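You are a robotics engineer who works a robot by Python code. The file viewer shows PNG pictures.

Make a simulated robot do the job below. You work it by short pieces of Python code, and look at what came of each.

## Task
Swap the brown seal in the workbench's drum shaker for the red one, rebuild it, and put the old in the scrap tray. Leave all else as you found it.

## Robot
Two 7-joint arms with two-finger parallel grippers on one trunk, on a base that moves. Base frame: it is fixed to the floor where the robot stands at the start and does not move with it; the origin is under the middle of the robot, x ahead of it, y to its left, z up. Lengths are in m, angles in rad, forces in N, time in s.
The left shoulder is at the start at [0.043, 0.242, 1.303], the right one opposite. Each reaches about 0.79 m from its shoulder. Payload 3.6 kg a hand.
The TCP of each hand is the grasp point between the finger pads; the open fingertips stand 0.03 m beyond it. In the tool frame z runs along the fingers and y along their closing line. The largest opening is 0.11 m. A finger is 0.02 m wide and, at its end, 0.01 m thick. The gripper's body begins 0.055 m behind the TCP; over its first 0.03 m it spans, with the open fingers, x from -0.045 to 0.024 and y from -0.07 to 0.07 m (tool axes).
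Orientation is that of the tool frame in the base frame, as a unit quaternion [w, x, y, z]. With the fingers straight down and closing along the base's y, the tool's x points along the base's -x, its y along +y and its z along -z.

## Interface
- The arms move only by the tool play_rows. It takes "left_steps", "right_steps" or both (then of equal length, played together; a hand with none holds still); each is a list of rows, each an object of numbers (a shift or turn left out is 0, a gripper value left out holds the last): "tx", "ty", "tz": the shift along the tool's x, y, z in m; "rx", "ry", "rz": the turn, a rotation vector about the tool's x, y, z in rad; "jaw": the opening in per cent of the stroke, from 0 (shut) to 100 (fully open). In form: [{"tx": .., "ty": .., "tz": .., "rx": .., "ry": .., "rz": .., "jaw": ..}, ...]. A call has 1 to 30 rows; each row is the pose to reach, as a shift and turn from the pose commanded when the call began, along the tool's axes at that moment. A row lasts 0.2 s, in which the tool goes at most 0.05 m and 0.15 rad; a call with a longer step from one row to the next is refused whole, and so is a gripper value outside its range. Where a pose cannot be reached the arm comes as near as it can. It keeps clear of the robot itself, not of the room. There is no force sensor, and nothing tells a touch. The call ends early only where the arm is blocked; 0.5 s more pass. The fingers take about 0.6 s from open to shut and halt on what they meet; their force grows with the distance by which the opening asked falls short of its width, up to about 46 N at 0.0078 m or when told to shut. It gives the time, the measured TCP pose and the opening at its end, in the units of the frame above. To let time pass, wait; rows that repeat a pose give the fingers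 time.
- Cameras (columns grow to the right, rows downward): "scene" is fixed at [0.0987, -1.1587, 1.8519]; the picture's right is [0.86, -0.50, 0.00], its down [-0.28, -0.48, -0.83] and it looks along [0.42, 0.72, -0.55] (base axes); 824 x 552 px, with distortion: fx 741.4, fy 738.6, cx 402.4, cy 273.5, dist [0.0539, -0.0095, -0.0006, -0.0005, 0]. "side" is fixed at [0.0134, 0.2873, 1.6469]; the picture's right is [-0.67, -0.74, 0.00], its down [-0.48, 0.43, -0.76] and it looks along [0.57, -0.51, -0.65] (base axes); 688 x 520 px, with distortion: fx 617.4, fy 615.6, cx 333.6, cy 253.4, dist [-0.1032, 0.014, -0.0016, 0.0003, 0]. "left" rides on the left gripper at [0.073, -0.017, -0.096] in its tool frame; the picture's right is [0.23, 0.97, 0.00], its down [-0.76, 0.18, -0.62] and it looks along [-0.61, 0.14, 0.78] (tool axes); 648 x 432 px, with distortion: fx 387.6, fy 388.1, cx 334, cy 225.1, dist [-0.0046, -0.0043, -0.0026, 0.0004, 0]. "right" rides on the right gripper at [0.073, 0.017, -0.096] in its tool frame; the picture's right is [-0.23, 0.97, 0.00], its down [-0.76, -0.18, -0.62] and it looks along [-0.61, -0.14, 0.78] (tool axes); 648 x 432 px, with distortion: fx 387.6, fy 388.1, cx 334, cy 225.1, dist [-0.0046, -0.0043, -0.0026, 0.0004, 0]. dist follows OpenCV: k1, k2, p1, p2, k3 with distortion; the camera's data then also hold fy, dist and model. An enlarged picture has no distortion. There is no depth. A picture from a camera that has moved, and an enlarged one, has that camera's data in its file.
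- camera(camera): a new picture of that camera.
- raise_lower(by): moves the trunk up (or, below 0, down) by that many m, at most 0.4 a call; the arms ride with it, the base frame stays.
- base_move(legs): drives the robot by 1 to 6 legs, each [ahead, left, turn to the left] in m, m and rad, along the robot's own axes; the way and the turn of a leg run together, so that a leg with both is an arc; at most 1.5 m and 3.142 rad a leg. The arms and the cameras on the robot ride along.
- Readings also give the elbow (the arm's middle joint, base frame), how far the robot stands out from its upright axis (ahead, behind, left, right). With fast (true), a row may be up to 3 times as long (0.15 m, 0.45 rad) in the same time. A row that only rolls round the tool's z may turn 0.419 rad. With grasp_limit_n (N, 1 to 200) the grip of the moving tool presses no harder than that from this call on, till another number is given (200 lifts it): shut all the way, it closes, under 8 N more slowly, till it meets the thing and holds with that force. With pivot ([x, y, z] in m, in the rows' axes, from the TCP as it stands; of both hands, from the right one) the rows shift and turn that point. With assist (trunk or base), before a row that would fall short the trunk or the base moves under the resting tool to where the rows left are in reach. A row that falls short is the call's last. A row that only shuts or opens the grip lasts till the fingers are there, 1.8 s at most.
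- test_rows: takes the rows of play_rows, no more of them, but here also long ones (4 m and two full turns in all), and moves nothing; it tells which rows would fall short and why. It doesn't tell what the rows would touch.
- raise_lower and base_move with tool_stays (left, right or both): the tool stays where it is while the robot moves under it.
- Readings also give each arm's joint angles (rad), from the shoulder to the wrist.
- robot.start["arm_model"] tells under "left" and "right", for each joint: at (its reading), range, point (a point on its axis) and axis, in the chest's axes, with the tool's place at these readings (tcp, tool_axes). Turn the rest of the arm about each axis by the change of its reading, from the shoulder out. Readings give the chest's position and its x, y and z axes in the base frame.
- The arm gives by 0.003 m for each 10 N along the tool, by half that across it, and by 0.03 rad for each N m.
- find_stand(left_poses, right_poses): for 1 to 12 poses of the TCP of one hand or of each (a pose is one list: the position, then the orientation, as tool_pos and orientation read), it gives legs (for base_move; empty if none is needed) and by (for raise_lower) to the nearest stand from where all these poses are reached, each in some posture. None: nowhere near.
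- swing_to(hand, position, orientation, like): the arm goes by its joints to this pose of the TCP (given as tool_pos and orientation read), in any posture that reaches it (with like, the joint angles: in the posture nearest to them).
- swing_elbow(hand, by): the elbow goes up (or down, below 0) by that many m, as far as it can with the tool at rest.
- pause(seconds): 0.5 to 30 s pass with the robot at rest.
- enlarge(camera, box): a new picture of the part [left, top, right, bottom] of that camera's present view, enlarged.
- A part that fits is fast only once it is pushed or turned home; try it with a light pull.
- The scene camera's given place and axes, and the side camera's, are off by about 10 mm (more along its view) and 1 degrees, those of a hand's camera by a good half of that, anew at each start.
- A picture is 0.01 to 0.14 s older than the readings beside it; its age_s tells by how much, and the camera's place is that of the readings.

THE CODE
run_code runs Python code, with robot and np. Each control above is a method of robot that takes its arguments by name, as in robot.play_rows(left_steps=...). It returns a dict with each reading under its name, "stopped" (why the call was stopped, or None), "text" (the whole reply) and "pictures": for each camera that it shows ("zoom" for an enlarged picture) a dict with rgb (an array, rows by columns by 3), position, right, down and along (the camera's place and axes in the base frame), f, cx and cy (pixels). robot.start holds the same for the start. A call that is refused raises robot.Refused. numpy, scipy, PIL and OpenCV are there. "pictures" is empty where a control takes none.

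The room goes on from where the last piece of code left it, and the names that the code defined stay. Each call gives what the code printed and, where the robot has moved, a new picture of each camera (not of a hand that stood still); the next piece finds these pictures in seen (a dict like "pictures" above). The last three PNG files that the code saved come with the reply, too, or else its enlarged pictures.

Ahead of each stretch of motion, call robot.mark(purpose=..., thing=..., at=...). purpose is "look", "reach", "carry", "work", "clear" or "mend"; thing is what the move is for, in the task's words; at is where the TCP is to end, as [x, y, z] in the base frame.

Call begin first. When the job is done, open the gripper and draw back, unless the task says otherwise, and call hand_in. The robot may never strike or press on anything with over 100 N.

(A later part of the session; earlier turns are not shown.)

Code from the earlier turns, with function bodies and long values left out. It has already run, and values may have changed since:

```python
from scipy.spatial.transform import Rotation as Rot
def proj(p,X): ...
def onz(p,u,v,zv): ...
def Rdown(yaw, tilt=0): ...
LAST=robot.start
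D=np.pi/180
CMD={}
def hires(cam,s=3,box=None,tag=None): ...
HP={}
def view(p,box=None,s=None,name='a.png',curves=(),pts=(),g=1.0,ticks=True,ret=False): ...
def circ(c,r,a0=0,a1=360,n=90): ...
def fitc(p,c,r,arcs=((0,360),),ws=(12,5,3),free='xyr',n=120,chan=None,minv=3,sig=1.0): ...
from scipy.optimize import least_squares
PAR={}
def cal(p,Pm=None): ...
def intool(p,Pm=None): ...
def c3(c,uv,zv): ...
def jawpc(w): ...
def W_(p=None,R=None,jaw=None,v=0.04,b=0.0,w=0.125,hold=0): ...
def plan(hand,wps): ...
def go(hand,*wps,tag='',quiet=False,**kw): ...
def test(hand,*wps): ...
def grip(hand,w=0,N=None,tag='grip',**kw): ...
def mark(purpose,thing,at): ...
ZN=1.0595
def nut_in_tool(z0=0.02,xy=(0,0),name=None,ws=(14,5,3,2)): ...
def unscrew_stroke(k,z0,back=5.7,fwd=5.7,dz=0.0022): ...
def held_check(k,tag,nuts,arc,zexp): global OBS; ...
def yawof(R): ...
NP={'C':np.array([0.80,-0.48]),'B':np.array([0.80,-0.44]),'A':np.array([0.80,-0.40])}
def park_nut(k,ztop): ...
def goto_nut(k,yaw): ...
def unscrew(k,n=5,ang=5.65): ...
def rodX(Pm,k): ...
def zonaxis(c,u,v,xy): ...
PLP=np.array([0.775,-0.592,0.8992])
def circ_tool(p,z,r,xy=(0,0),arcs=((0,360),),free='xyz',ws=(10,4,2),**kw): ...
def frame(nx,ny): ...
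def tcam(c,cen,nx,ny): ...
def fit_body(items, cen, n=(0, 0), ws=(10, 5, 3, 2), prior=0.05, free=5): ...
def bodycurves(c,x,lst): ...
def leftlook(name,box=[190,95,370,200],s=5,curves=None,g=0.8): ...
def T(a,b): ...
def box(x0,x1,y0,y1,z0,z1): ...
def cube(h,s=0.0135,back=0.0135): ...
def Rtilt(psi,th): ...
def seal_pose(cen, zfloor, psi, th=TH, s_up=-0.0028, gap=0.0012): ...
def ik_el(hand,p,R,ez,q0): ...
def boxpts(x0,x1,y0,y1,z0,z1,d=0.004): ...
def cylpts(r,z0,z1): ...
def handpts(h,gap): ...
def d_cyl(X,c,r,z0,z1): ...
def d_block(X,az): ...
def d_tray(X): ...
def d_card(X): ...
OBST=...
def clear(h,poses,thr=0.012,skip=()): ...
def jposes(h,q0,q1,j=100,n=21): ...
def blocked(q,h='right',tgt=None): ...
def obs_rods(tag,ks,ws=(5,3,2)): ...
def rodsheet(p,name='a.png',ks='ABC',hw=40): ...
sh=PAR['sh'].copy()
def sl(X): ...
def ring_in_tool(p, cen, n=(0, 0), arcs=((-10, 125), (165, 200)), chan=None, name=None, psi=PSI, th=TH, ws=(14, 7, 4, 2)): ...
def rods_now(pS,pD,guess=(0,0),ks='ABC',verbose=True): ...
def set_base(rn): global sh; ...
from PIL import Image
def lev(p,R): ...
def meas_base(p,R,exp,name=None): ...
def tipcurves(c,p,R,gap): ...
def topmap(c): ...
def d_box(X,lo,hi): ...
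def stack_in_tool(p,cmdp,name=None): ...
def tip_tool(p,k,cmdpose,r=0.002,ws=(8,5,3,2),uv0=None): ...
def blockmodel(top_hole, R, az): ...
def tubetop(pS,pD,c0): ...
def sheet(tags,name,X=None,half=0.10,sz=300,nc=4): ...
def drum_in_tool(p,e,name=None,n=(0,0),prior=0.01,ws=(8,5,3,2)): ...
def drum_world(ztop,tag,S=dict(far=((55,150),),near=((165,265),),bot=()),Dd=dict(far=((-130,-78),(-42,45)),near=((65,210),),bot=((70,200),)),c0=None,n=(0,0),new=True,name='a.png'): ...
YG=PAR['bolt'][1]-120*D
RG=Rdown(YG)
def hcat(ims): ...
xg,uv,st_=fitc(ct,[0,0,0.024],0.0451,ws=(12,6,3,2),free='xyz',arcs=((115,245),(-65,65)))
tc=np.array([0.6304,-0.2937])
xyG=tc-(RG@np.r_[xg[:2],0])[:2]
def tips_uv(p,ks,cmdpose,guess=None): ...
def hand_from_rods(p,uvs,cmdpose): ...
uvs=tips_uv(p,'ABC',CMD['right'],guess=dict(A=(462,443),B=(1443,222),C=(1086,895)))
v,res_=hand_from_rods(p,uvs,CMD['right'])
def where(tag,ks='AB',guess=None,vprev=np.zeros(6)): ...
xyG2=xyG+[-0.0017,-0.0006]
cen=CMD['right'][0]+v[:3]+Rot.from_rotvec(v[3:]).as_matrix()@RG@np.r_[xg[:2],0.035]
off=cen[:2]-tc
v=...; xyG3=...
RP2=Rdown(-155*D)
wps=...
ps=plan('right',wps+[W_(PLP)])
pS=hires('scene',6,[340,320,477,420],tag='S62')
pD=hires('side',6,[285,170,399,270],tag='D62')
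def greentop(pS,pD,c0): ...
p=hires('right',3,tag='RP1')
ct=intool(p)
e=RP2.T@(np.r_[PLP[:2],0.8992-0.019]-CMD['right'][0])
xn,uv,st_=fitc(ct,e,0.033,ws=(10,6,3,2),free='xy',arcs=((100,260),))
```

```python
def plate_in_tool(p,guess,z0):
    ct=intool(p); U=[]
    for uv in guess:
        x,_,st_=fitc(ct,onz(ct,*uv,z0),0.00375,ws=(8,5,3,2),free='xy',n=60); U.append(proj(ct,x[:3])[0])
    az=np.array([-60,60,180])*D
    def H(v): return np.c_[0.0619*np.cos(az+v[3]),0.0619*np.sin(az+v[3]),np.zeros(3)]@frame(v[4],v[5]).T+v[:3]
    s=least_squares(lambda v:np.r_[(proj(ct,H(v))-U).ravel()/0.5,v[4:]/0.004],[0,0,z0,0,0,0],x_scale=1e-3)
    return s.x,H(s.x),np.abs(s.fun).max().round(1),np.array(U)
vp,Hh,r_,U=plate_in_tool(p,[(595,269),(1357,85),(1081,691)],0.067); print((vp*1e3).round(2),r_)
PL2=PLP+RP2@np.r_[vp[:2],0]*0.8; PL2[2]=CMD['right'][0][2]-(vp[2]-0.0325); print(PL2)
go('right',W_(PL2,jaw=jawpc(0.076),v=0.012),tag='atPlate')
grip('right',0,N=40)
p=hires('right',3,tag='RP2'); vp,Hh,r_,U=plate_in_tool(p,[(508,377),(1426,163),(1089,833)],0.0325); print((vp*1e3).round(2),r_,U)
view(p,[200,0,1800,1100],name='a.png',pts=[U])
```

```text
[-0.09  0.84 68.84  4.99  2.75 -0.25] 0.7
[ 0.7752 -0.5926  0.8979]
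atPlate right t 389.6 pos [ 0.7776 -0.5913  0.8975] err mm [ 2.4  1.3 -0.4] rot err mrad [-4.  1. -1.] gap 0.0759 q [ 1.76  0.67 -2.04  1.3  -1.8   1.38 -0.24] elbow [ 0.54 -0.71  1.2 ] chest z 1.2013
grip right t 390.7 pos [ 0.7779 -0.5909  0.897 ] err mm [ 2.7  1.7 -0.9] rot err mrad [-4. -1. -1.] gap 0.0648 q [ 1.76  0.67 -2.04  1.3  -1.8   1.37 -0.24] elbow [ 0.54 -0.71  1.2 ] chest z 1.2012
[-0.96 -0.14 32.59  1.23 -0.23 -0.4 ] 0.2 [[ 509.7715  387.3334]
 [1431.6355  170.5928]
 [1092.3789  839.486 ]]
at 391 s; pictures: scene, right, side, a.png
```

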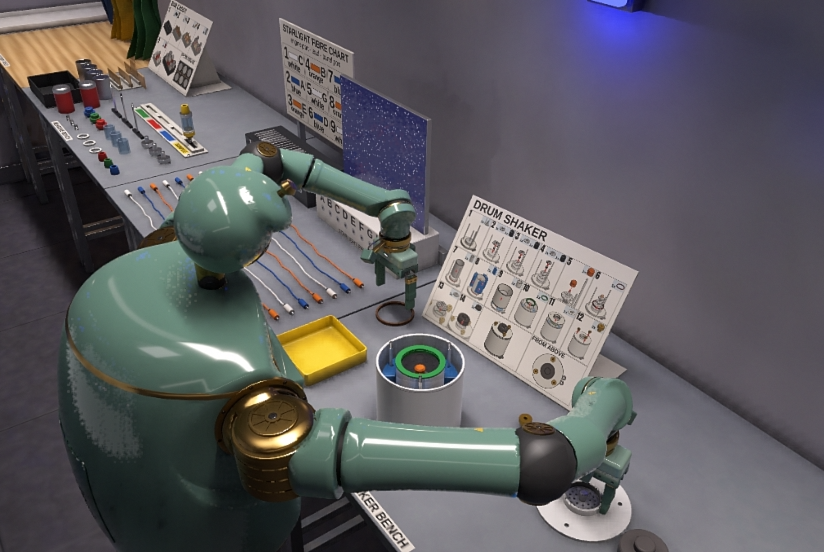

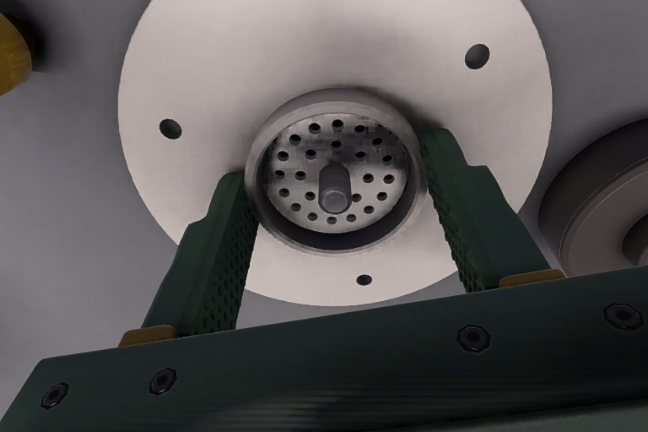

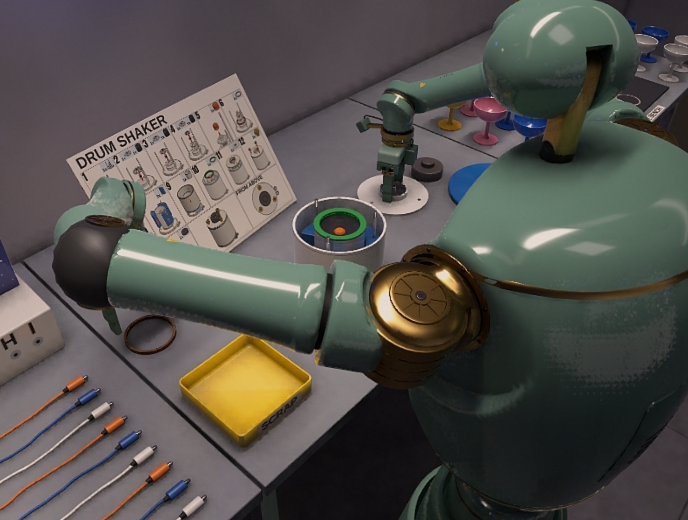

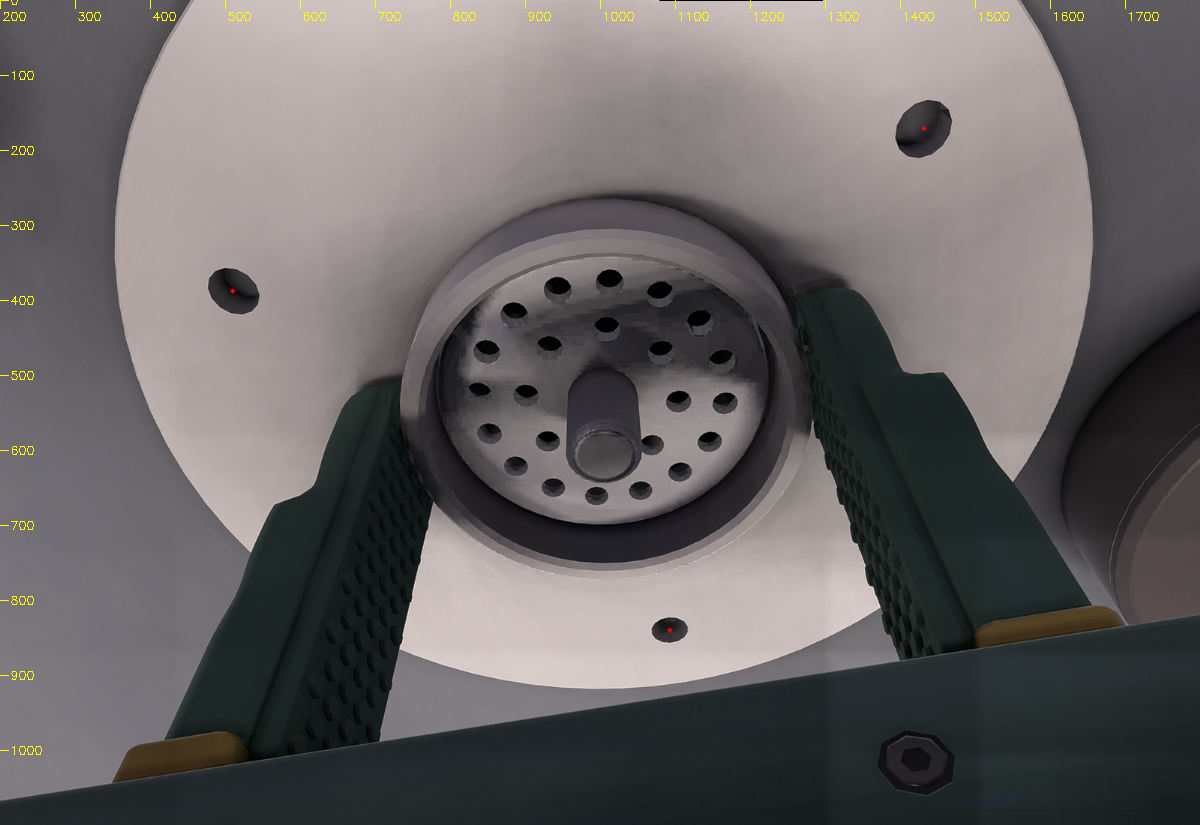

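```python
RP3=Rdown(YG+0.0005); xyP=sh-(RP3@np.r_[vp[:2],0])[:2]+[-0.0006,-0.0002]
mark('carry','top plate',np.r_[xyP,1.05])
wps=[W_(PL2+[0,0,0.03],v=0.015,b=0.012),W_(np.array([0.755,-0.555,1.10]),Rdown(-146*D),v=0.035,b=0.05),W_(np.r_[xyP,1.098],RP3,v=0.035,b=0.006),W_(np.r_[xyP,1.075],v=0.008)]
ps=plan('right',wps)
for i,(P,R,j) in enumerate(ps):
    rp=np.vstack([circ(P-[0,0,0.039],r,n=120) for r in(0.062,0.0797)]); d=min((f(rp).min(),n) for n,f in OBST.items() if n not in('bench','plate'))
    if d[0]<0.025: print(i,round(d[0]*1e3,1),d[1],end='; ')
go('right',*wps,tag='plateOver')
p=hires('right',3,tag='RP3'); vp2,Hh,r_,U=plate_in_tool(p,U,0.0325); print((vp2*1e3).round(2),r_)
view(p,[200,0,1800,1100],name='a.png',pts=[U])
pS=hires('scene',6,[352,305,489,405],tag='S63'); pD=hires('side',6,[285,165,399,275],tag='D63')
view(pS,name='b.png',curves=[proj(cal(pS),circ(np.r_[sh,1.075-0.0326],0.0796))]); view(pD,name='c.png',curves=[proj(cal(pD),circ(np.r_[sh,1.075-0.0326],0.0796))]+[proj(cal(pD),circ(np.r_[rodX(PAR,k)[:2],1.075-0.0326],0.00375)) for k in 'ABC'])
```

```text
0 23.6 nutC; 1 23.5 nutC; 16 17.8 rodA; 17 9.9 rodA; 18 6.0 rodA; plateOver right t 394.9 pos [ 0.629  -0.2918  1.0756] err mm [-0.6  0.7  0.6] rot err mrad [0. 0. 3.] gap 0.0648 q [ 2.09  0.19 -1.79  1.72 -1.71  1.65 -0.08] elbow [ 0.57 -0.57  1.31] chest z 1.204
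[-0.94 -0.13 32.51  1.31 -1.14 -0.37] 0.3
at 395 s; pictures: scene, right, side, a.png, b.png, c.png
```

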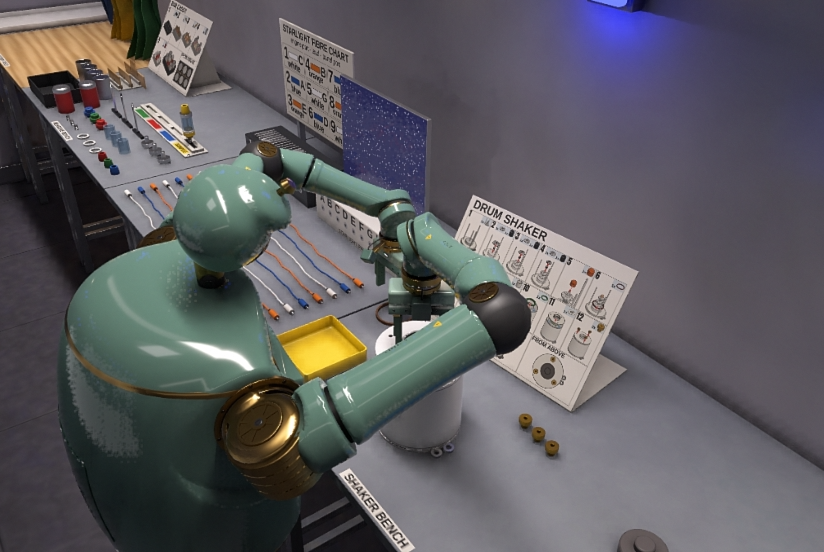

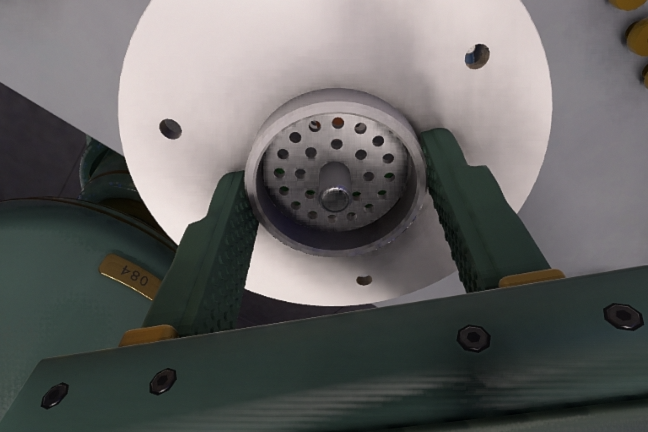

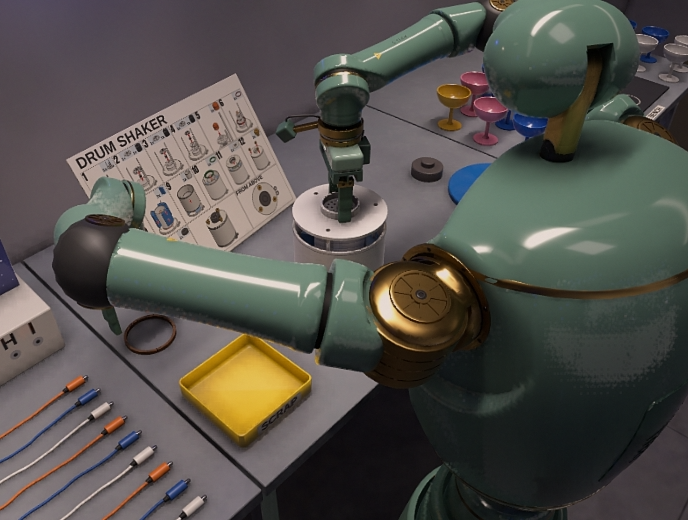

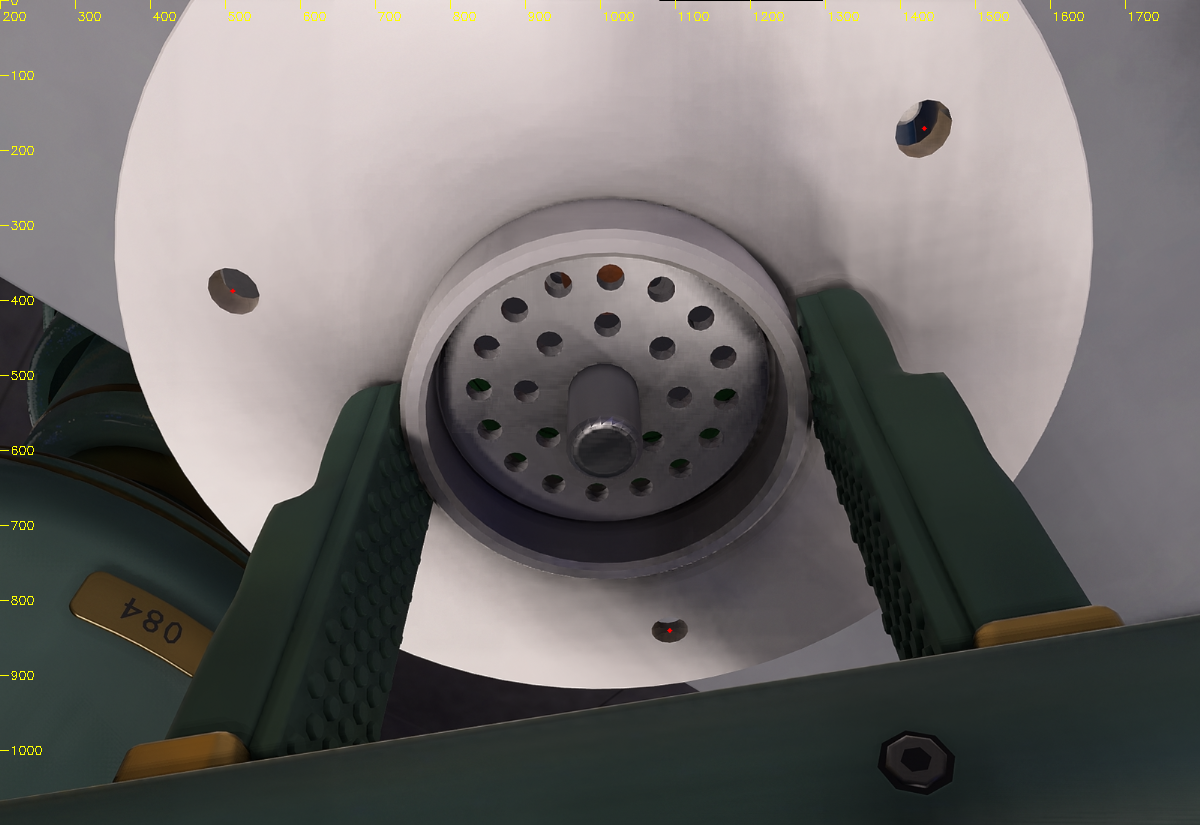

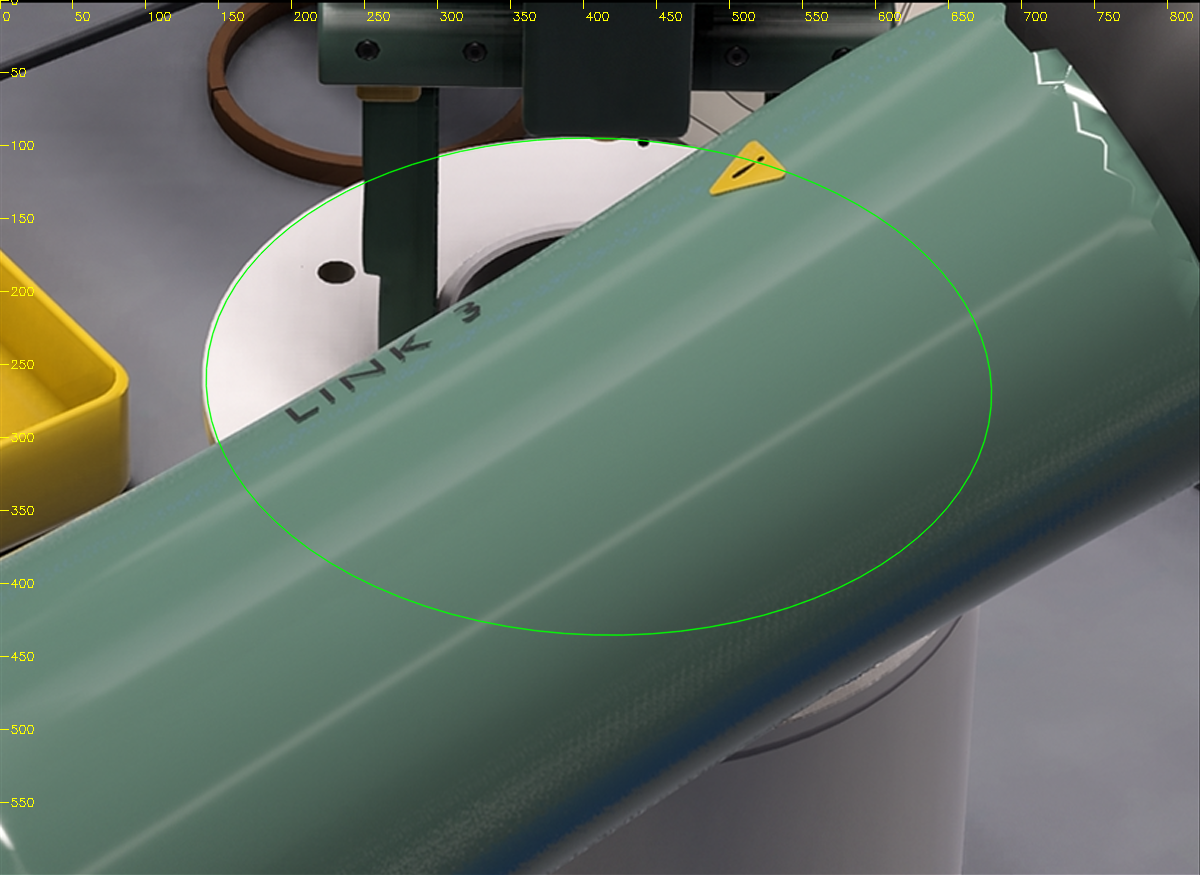

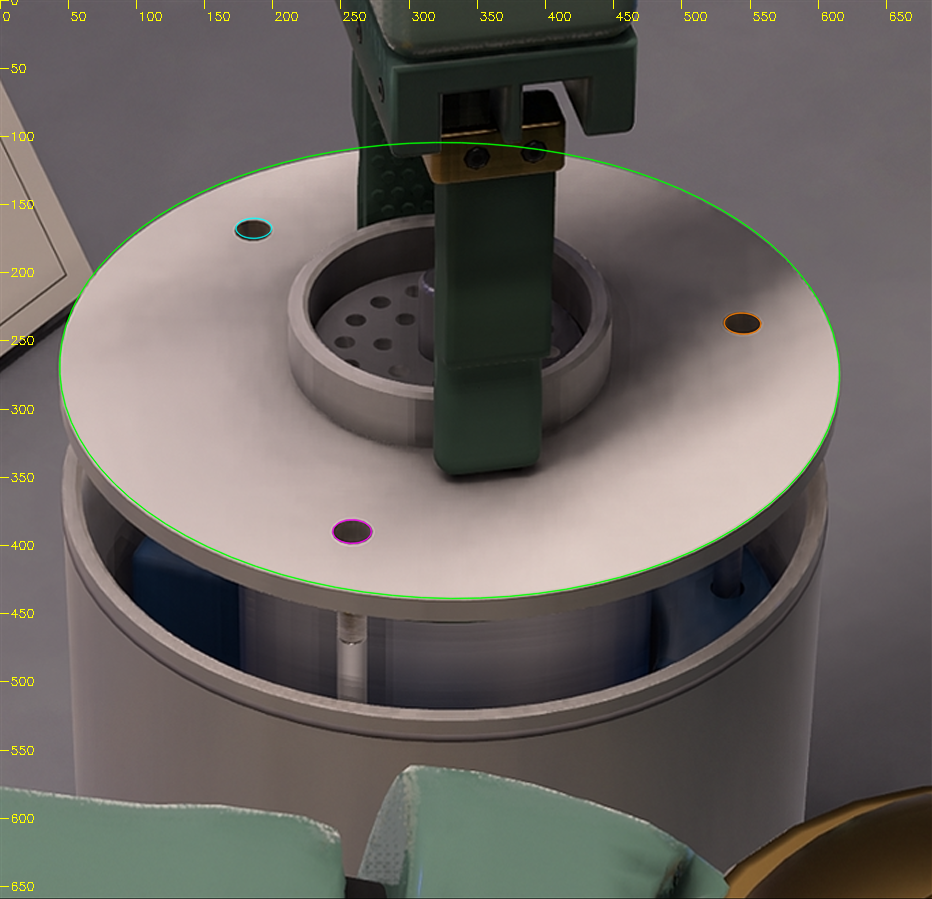

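```python
obs=[]
for pp in (pS,pD):
    c=cal(pp); x,_,st_=fitc(c,np.r_[rodX(PAR,'A')[:2],1.0424],0.00375,ws=(6,4,2),free='xy',n=60); obs.append((c,proj(c,x[:3])[0])); print(((x[:2]-rodX(PAR,'A')[:2])*1e3).round(2),st_)
s=least_squares(lambda X:np.concatenate([proj(c,X)[0]-uv for c,uv in obs]),np.r_[rodX(PAR,'A')[:2],1.0424],x_scale=1e-3); offA=s.x[:2]-rodX(PAR,'A')[:2]; print('hole A - rod',offA*1e3,s.x[2],s.fun)
cD=cal(pD); offs=[]
for k in 'BC':
    x,_,st_=fitc(cD,np.r_[rodX(PAR,k)[:2],s.x[2]],0.00375,ws=(6,4,2),free='xy',n=60); offs.append(x[:2]-rodX(PAR,k)[:2]); print(k,(offs[-1]*1e3).round(2))
off=np.mean(offs+[offA],0); print(off*1e3)
xyP2=xyP-off*0.8
mark('work','top plate',np.r_[xyP2,1.049])
go('right',W_(np.r_[xyP2,1.060],v=0.003),tag='plateOn')
p=hires('right',3,tag='RP4'); print((np.array(LAST['right_tool_pos'])-CMD['right'][0])*1e3)
view(p,[200,0,1800,1100],name='a.png',pts=[U])
pD=hires('side',6,[285,165,399,275],tag='D64'); view(pD,name='c.png')
```

```text
[-0.17  1.12] (60, 60, 0.12)
[-0.14  0.01] (60, 60, 0.08)
hole A - rod [-0.5829  0.4576] 1.0429394541819432 [-0.1511  0.1976 -0.135  -0.1734]
B [-1.15  1.18]
C [-0.39  0.55]
[-0.7065  0.7289]
plateOn right t 396.5 pos [ 0.6305 -0.2923  1.0598] err mm [ 0.3  0.8 -0.2] rot err mrad [-1.  2.  3.] gap 0.0648 q [ 2.06  0.18 -1.81  1.73 -1.73  1.62 -0.06] elbow [ 0.57 -0.57  1.3 ] chest z 1.204
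[ 0.3143  0.802  -0.2   ]
at 397 s; pictures: scene, right, side, a.png, c.png
```

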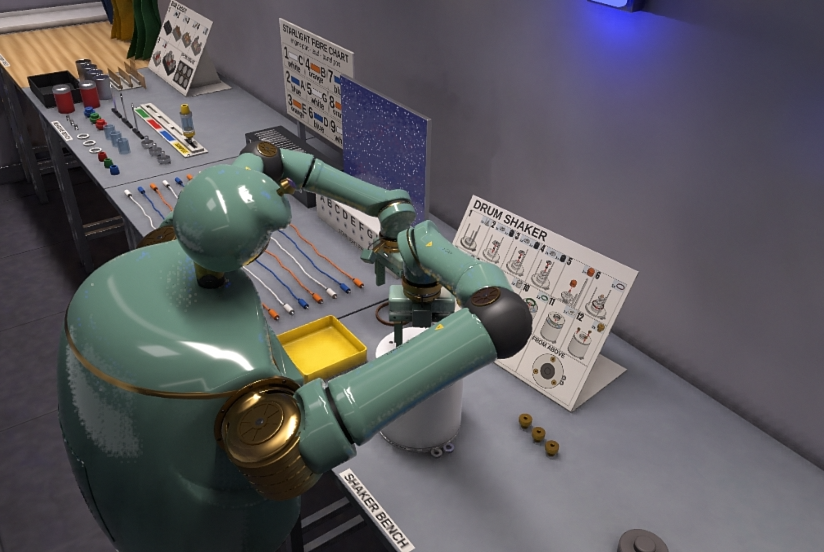

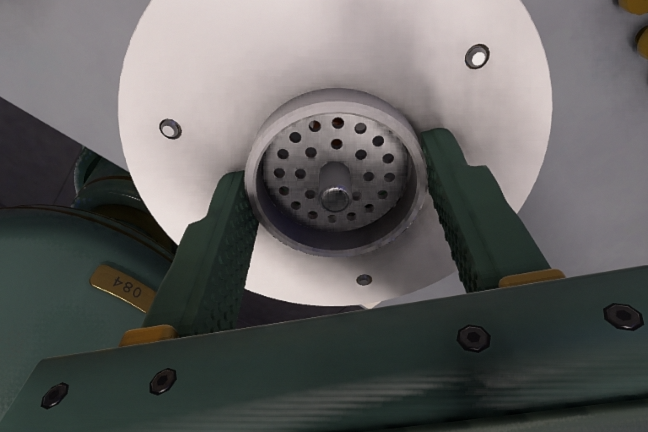

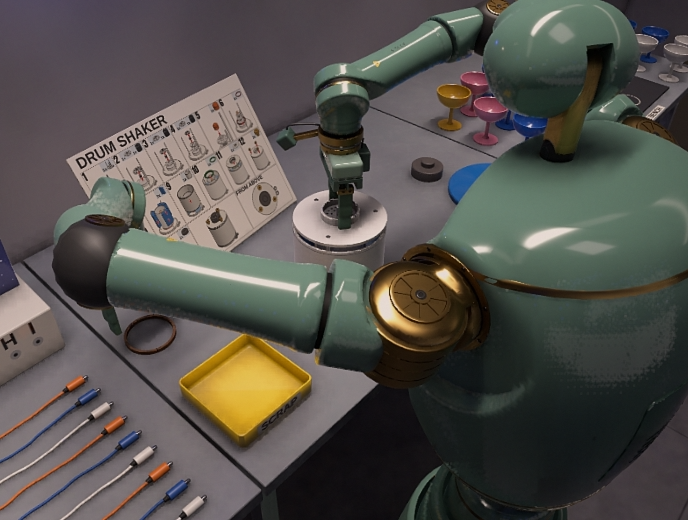

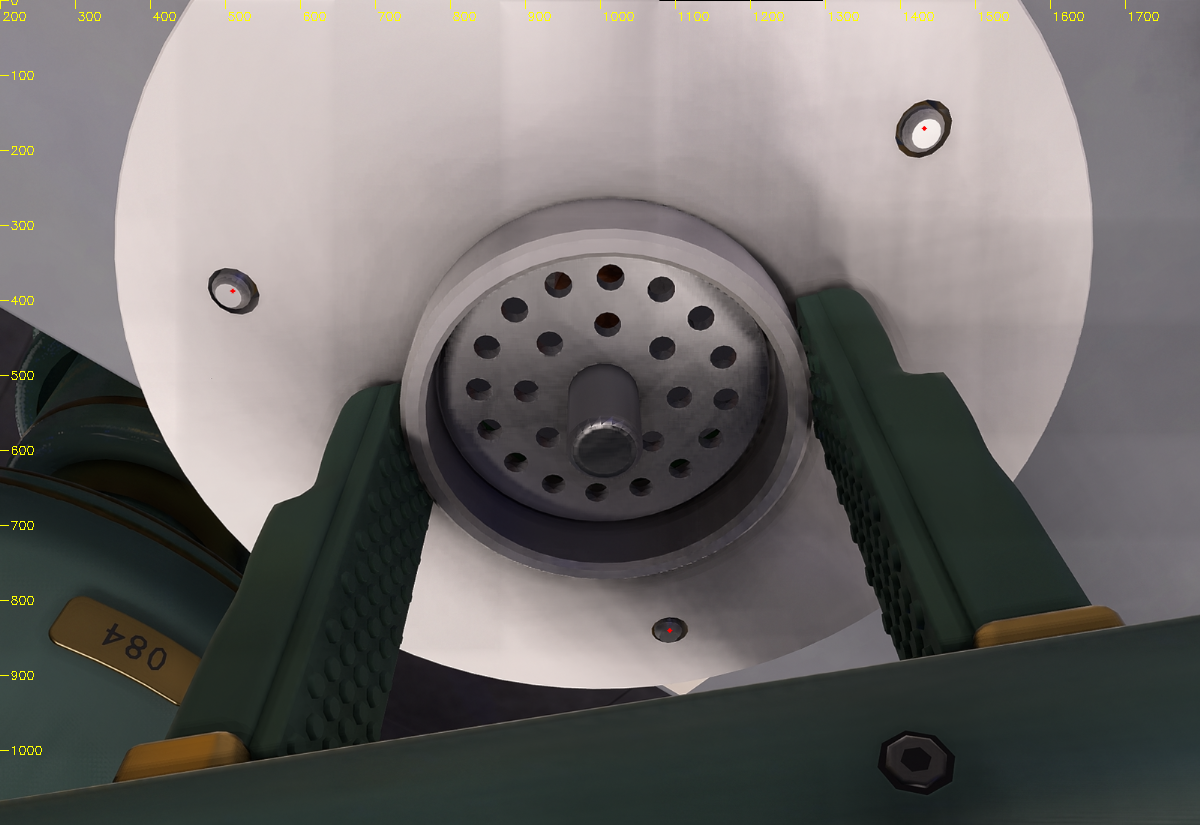

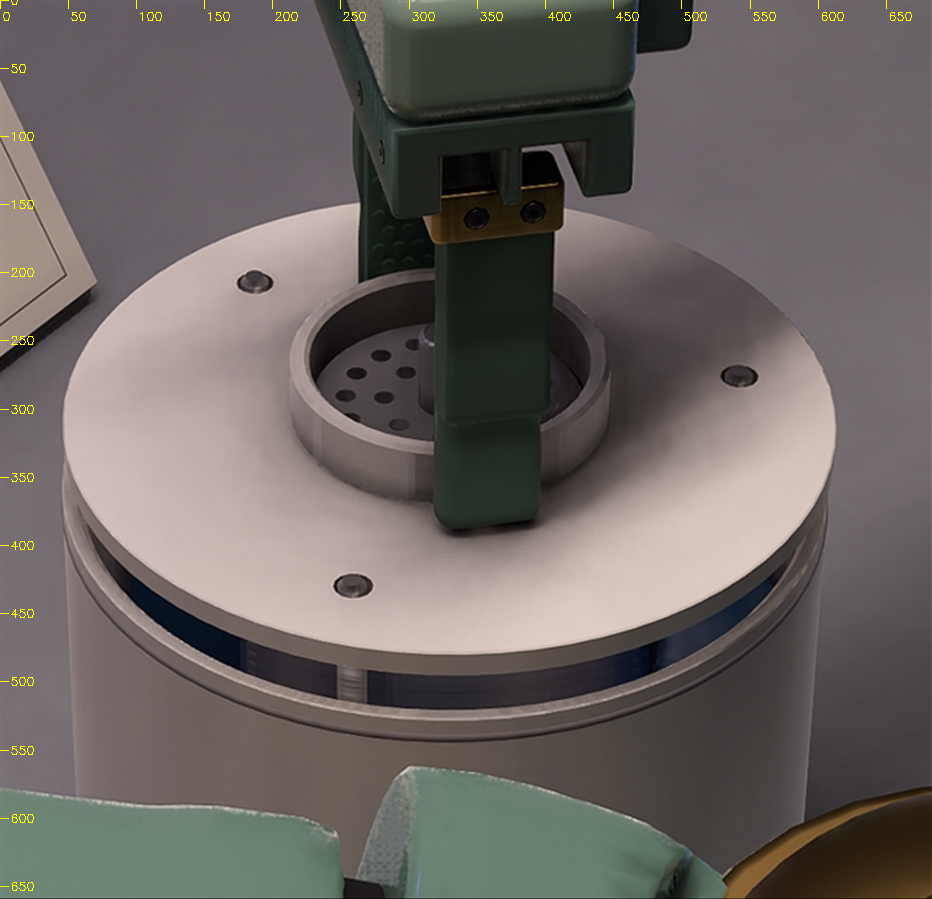

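```python
go('right',W_(np.r_[xyP2,1.0478],v=0.003),tag='plateSeat')
p=hires('right',3,tag='RP5'); view(p,[200,0,1800,1100],name='a.png')
pD=hires('side',6,[285,165,399,275],tag='D65'); view(pD,name='c.png')
def platetop(pD,c0,arcs=((-20,20),(60,210))):
    c=cal(pD); x,uv,st_=fitc(c,np.r_[c0,1.0173],0.0792,arcs=arcs,ws=(5,3,2),free='z'); return round(x[2],4),st_
print('plate top now',platetop(pD,sh),'before',platetop(HP['D4'],np.array([0.6287,-0.2919])))
print(NP,ZN)
```

```text
plateSeat right t 397.9 pos [ 0.6313 -0.2929  1.0506] err mm [1.1 0.2 2.8] rot err mrad [-2. -4.  3.] gap 0.0648 q [ 2.04  0.18 -1.82  1.74 -1.75  1.6  -0.04] elbow [ 0.57 -0.57  1.3 ] chest z 1.203
plate top now (np.float64(1.0181), (33, 46, 0.62)) before (np.float64(1.0172), (51, 58, 0.44))
{'C': array([ 0.8 , -0.48]), 'B': array([ 0.8 , -0.44]), 'A': array([ 0.8, -0.4])} 1.0595
at 398 s; pictures: scene, right, side, a.png, c.png
```

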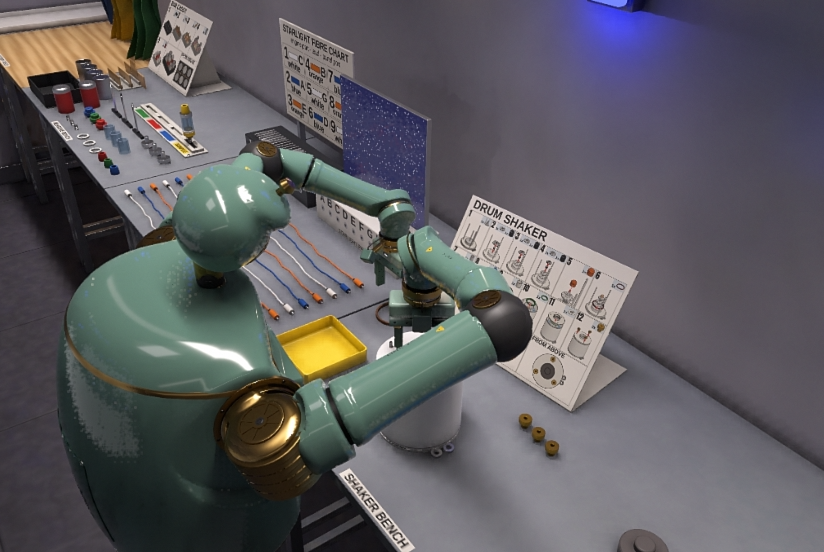

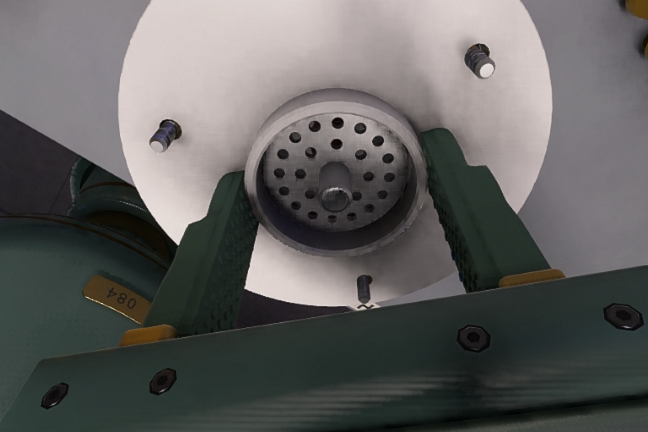

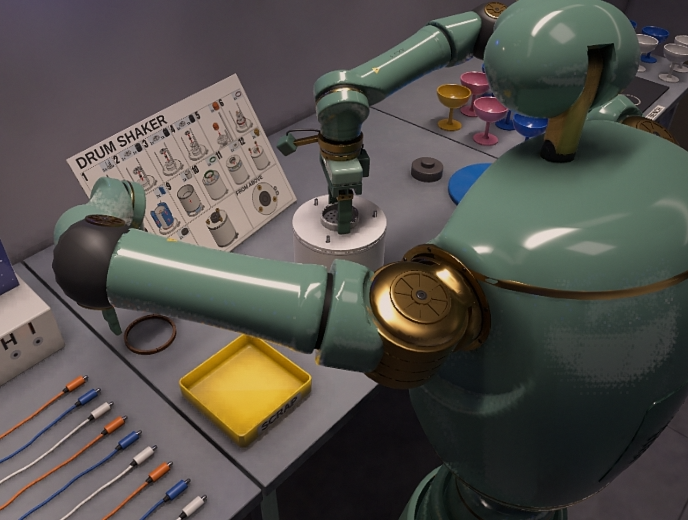

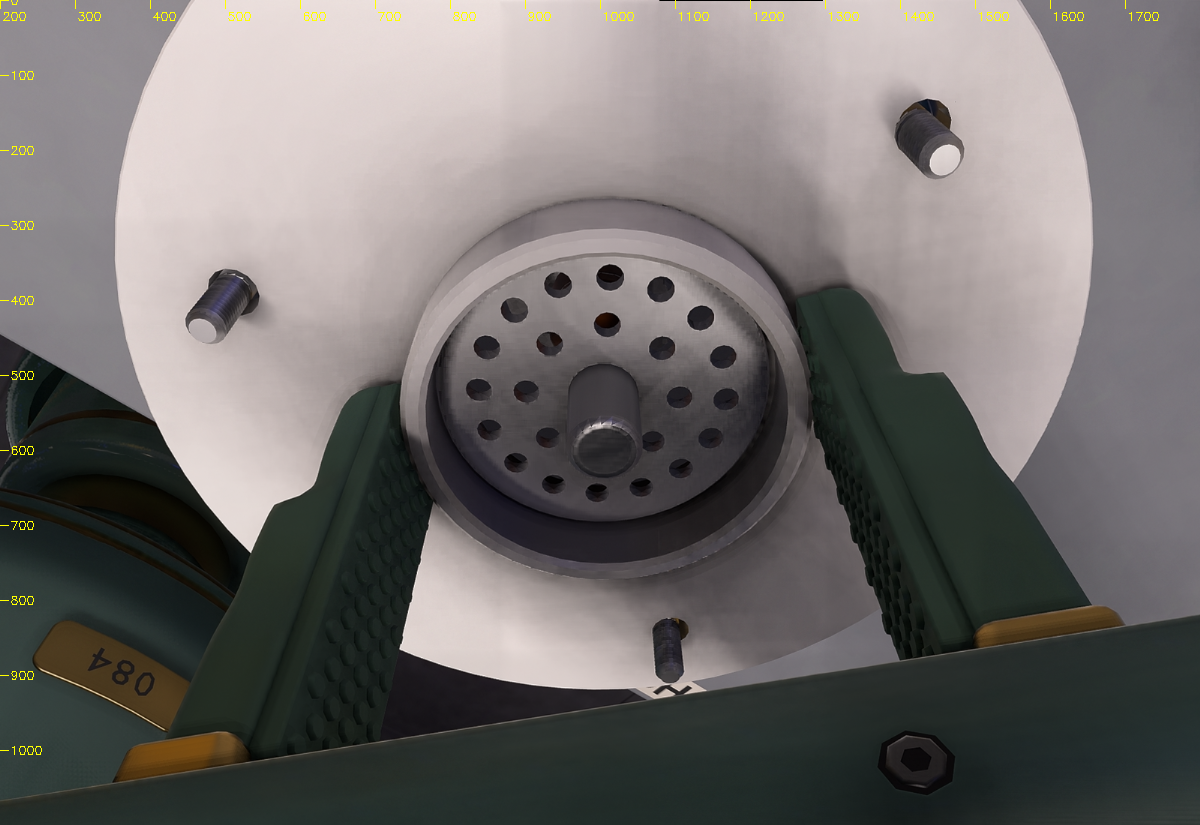

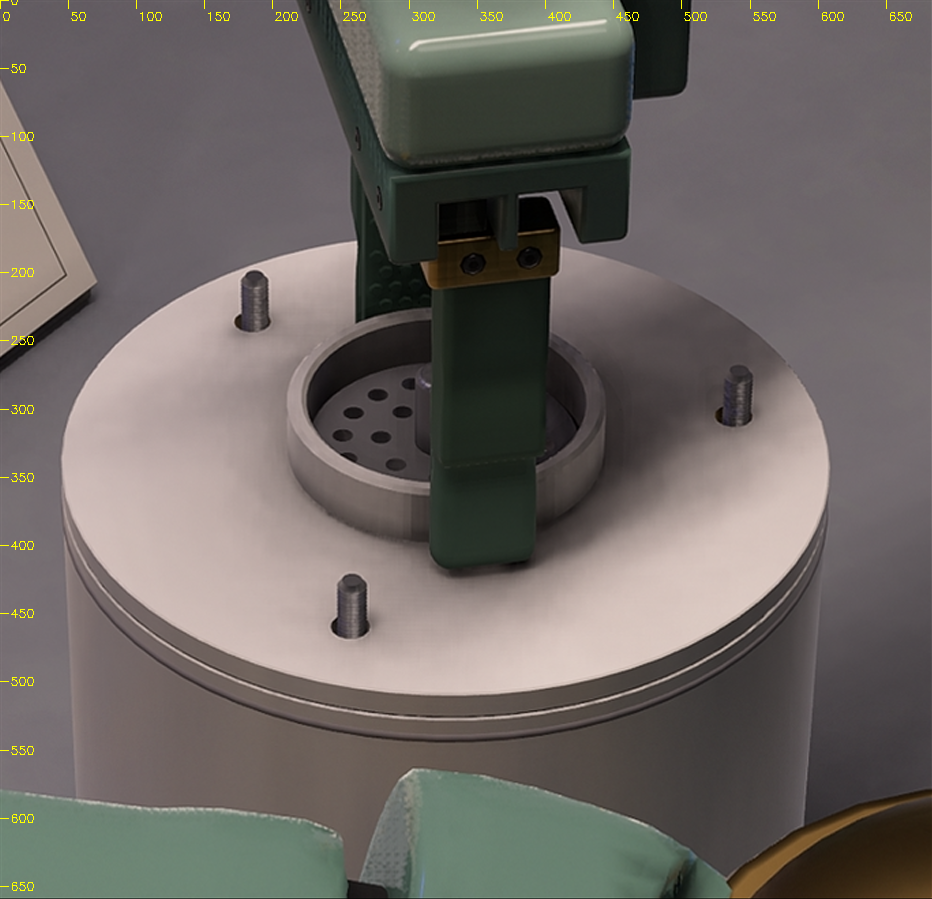

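```python
go('right',W_(np.r_[xyP2+[-0.0008,-0.0001],1.0497],v=0.003),tag='plateEase')
mark('clear','top plate',np.r_[xyP2,1.09])
grip('right',0.076)
OBST['drum']=lambda X:np.minimum(d_cyl(X,sh,0.0797,0.86,1.018),d_cyl(X,sh,0.033,0.86,1.035)); OBST.pop('plate',None)
RN=Rdown(-90*D); ZNB=0.9025
tA=np.r_[NP['A'],ZNB]
wps=[W_(np.r_[CMD['right'][0][:2],1.09],v=0.02,b=0.012),W_([0.785,-0.39,1.075],RN,jawpc(0.036),v=0.04,b=0.04),W_(tA+[0,0,0.024],v=0.035)]
ps=plan('right',wps+[W_(tA)]); clear('right',ps[3:],0.025)
mark('reach','brass nut',tA)
go('right',*wps,tag='preNutA')
print(nut_in_tool(z0=0.0445,name='a.png'))
pS=hires('scene',6,[352,320,489,420],tag='S66'); pD=hires('side',6,[285,180,399,266],tag='D66'); rn=rods_now(pS,pD)
Image.fromarray(hcat([view(HP['D4'],s=1.2,ret=True),view(pD,s=1.2,ret=True)])).save('b.png')
for t,c0 in(('D4',np.array([0.6287,-0.2919])),('D66',sh)):
    c=cal(HP[t]); x,uv,st_=fitc(c,np.r_[c0,1.0173],0.0792,arcs=((-20,20),(60,210)),ws=(5,3,2),free='xy'); print(t,(x[:2]-c0)*1e3,st_)
```

```text
plateEase right t 398.4 pos [ 0.6312 -0.293   1.0506] err mm [1.8 0.2 0.9] rot err mrad [-2. -4.  3.] gap 0.0648 q [ 2.04  0.18 -1.82  1.74 -1.75  1.6  -0.04] elbow [ 0.57 -0.57  1.3 ] chest z 1.2032
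grip right t 399.0 pos [ 0.6303 -0.2937  1.0503] err mm [ 0.9 -0.5  0.6] rot err mrad [-2. -4.  6.] gap 0.0756 q [ 2.04  0.19 -1.82  1.74 -1.75  1.6  -0.04] elbow [ 0.57 -0.57  1.3 ] chest z 1.2033
{('tip', 'drum'): (np.float64(20.2), 0), ('tip', 'nutA'): (np.float64(5.9), 9), ('tip', 'bench'): (np.float64(12.5), 9), ('tip', 'nutB'): (np.float64(22.9), 9), ('finger', 'nutA'): (np.float64(15.7), 9)}
preNutA right t 401.8 pos [ 0.8028 -0.4007  0.9261] err mm [ 2.8 -0.7 -0.4] rot err mrad [ 0.  0. -3.] gap 0.0361 q [ 1.75  0.19 -2.    1.04 -1.73  1.47 -1.21] elbow [ 0.59 -0.57  1.2 ] chest z 1.2033
(array([-0. , -1.7, 43.8]), (116, 119, 0.23))
A [array([ 0.1, -0.1]), array([ 0.1, -0.1])]
B [array([-0. , -0.2]), array([-0.2,  0.1])]
C [array([ 0.2, -0.1])]
D4 [0.0382 0.2289] (47, 58, 0.34)
D66 [ 0.7219 -0.1319] (49, 63, 0.41)
at 402 s; pictures: scene, right, side, a.png, b.png
```

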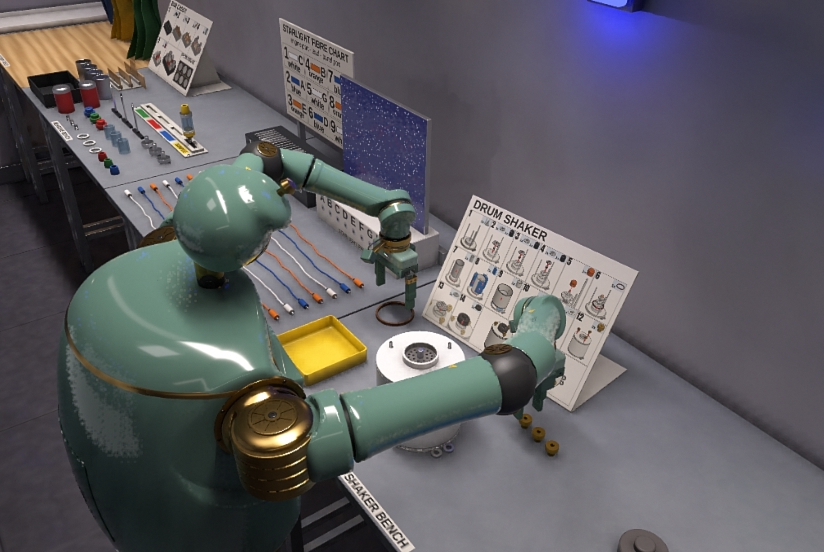

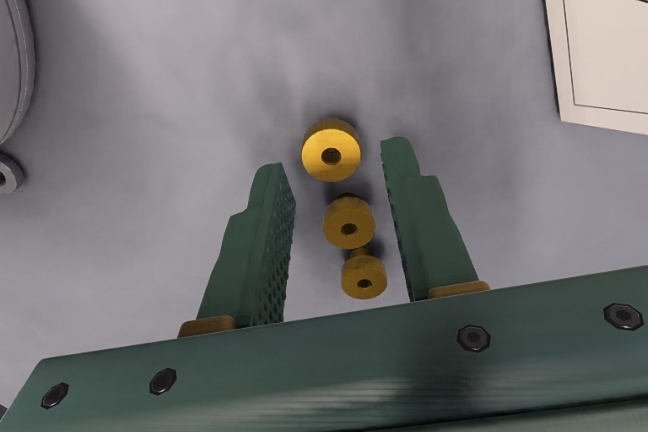

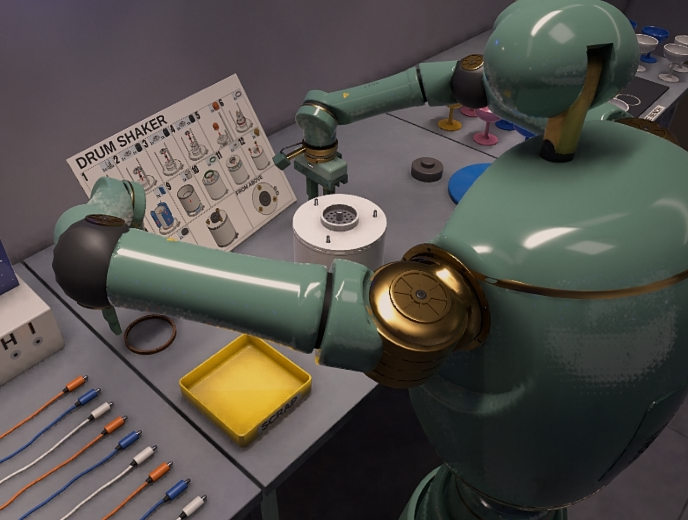

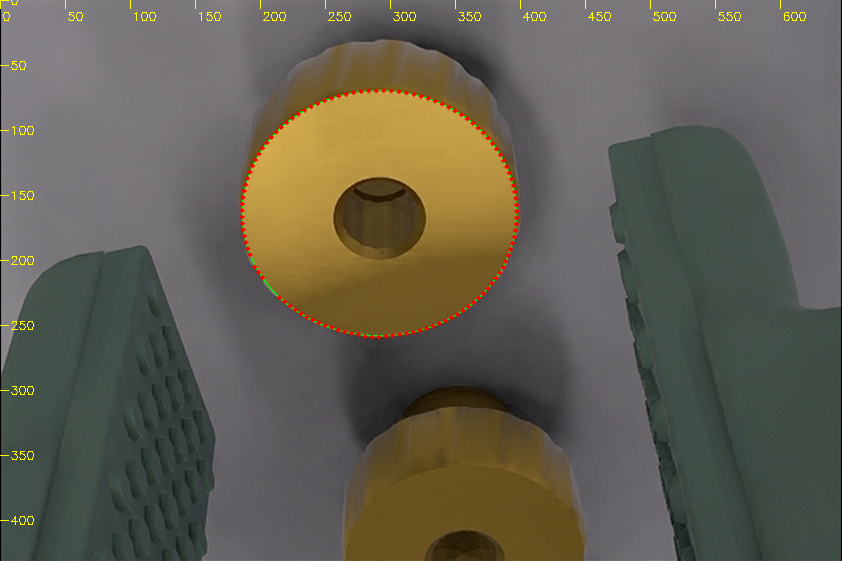

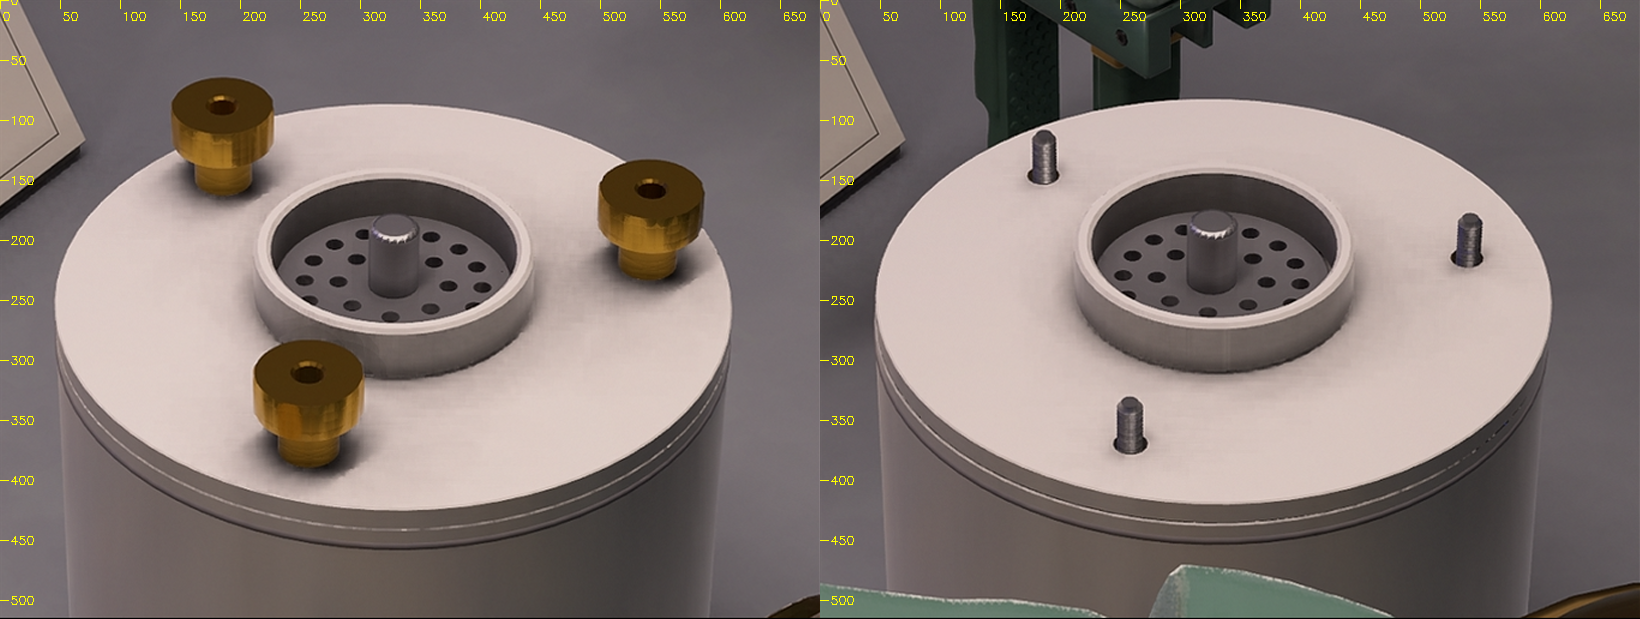

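```python
def pick_nut(k,meas):
    P,R=CMD['right']; t=P+R@np.r_[meas[:2]*1e-3*0.85,0]; t[2]=P[2]-(meas[2]*1e-3-0.0203)
    go('right',W_(t,jaw=jawpc(0.033),v=0.008),tag='atNut'+k)
    grip('right',0,N=30)
    m,st_=nut_in_tool(z0=0.0203,name='a.png'); print('nut in tool',m,st_); return m*1e-3
def carry_nut(k,m,yaw,via):
    P,R=CMD['right']; y0=-90*D; R1=Rdown(yaw); xy=rodX(PAR,k)[:2]-(R1@np.r_[m[:2],0])[:2]+[-0.0004,0]
    zh=1.030+0.022+m[2]+0.004
    mark('carry','brass nut',np.r_[xy,1.0437+m[2]])
    wps=[W_(P+[0,0,0.04],v=0.02,b=0.015),W_(via,Rdown(y0+(yaw-y0)*0.5),v=0.04,b=0.04,w=0.135),W_(np.r_[xy,1.098],Rdown(y0+(yaw-y0)*0.94),v=0.035,b=0.01,w=0.135),W_(np.r_[xy,zh],R1,v=0.008)]
    ps=plan('right',wps)
    for i,(Pp,R,j) in enumerate(ps[:-3]):
        rp=circ(Pp-[0,0,m[2]+0.022],0.012,n=30); d=min((f(rp).min(),n) for n,f in OBST.items() if n not in('bench','nut'+k))
        if d[0]<0.012: print(i,round(d[0]*1e3,1),d[1],end='; ')
    clear('right',[(a,b,jawpc(0.024)) for a,b,j in ps[2:]],0.015,skip=('nut'+k,))
    go('right',*wps,tag='overRod'+k); return xy
mA=pick_nut('A',np.array([0,-1.7,43.8]))
xyN=carry_nut('A',mA,35*D,[0.765,-0.365,1.10])
p=hires('right',3,tag='RN1'); view(p,name='b.png')
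pD=hires('side',6,[285,165,399,275],tag='D67'); view(pD,name='c.png')
```

```text
atNutA right t 402.9 pos [ 0.7998 -0.4004  0.9033] err mm [ 1.2 -0.4  0.3] rot err mrad [ 0.  0. -3.] gap 0.0333 q [ 1.71  0.19 -2.    1.03 -1.74  1.43 -1.19] elbow [ 0.59 -0.57  1.19] chest z 1.2033
grip right t 404.0 pos [ 0.8006 -0.3997  0.9042] err mm [2.  0.3 1.2] rot err mrad [-0.  3. -3.] gap 0.0239 q [ 1.71  0.18 -2.    1.02 -1.74  1.43 -1.19] elbow [ 0.59 -0.57  1.19] chest z 1.2033
nut in tool [-0.2  0.  21.9] (97, 105, 0.37)
{('tip', 'drum'): (np.float64(14.6), 18)}
overRodA right t 408.6 pos [ 0.5987 -0.2397  1.0769] err mm [-0.  -0.4 -1. ] rot err mrad [-1.  2.  1.] gap 0.0239 q [ 2.13  0.03 -1.8   1.67 -1.63  1.59 -2.68] elbow [ 0.56 -0.52  1.32] chest z 1.2032
at 409 s; pictures: scene, right, side, a.png, b.png, c.png
```

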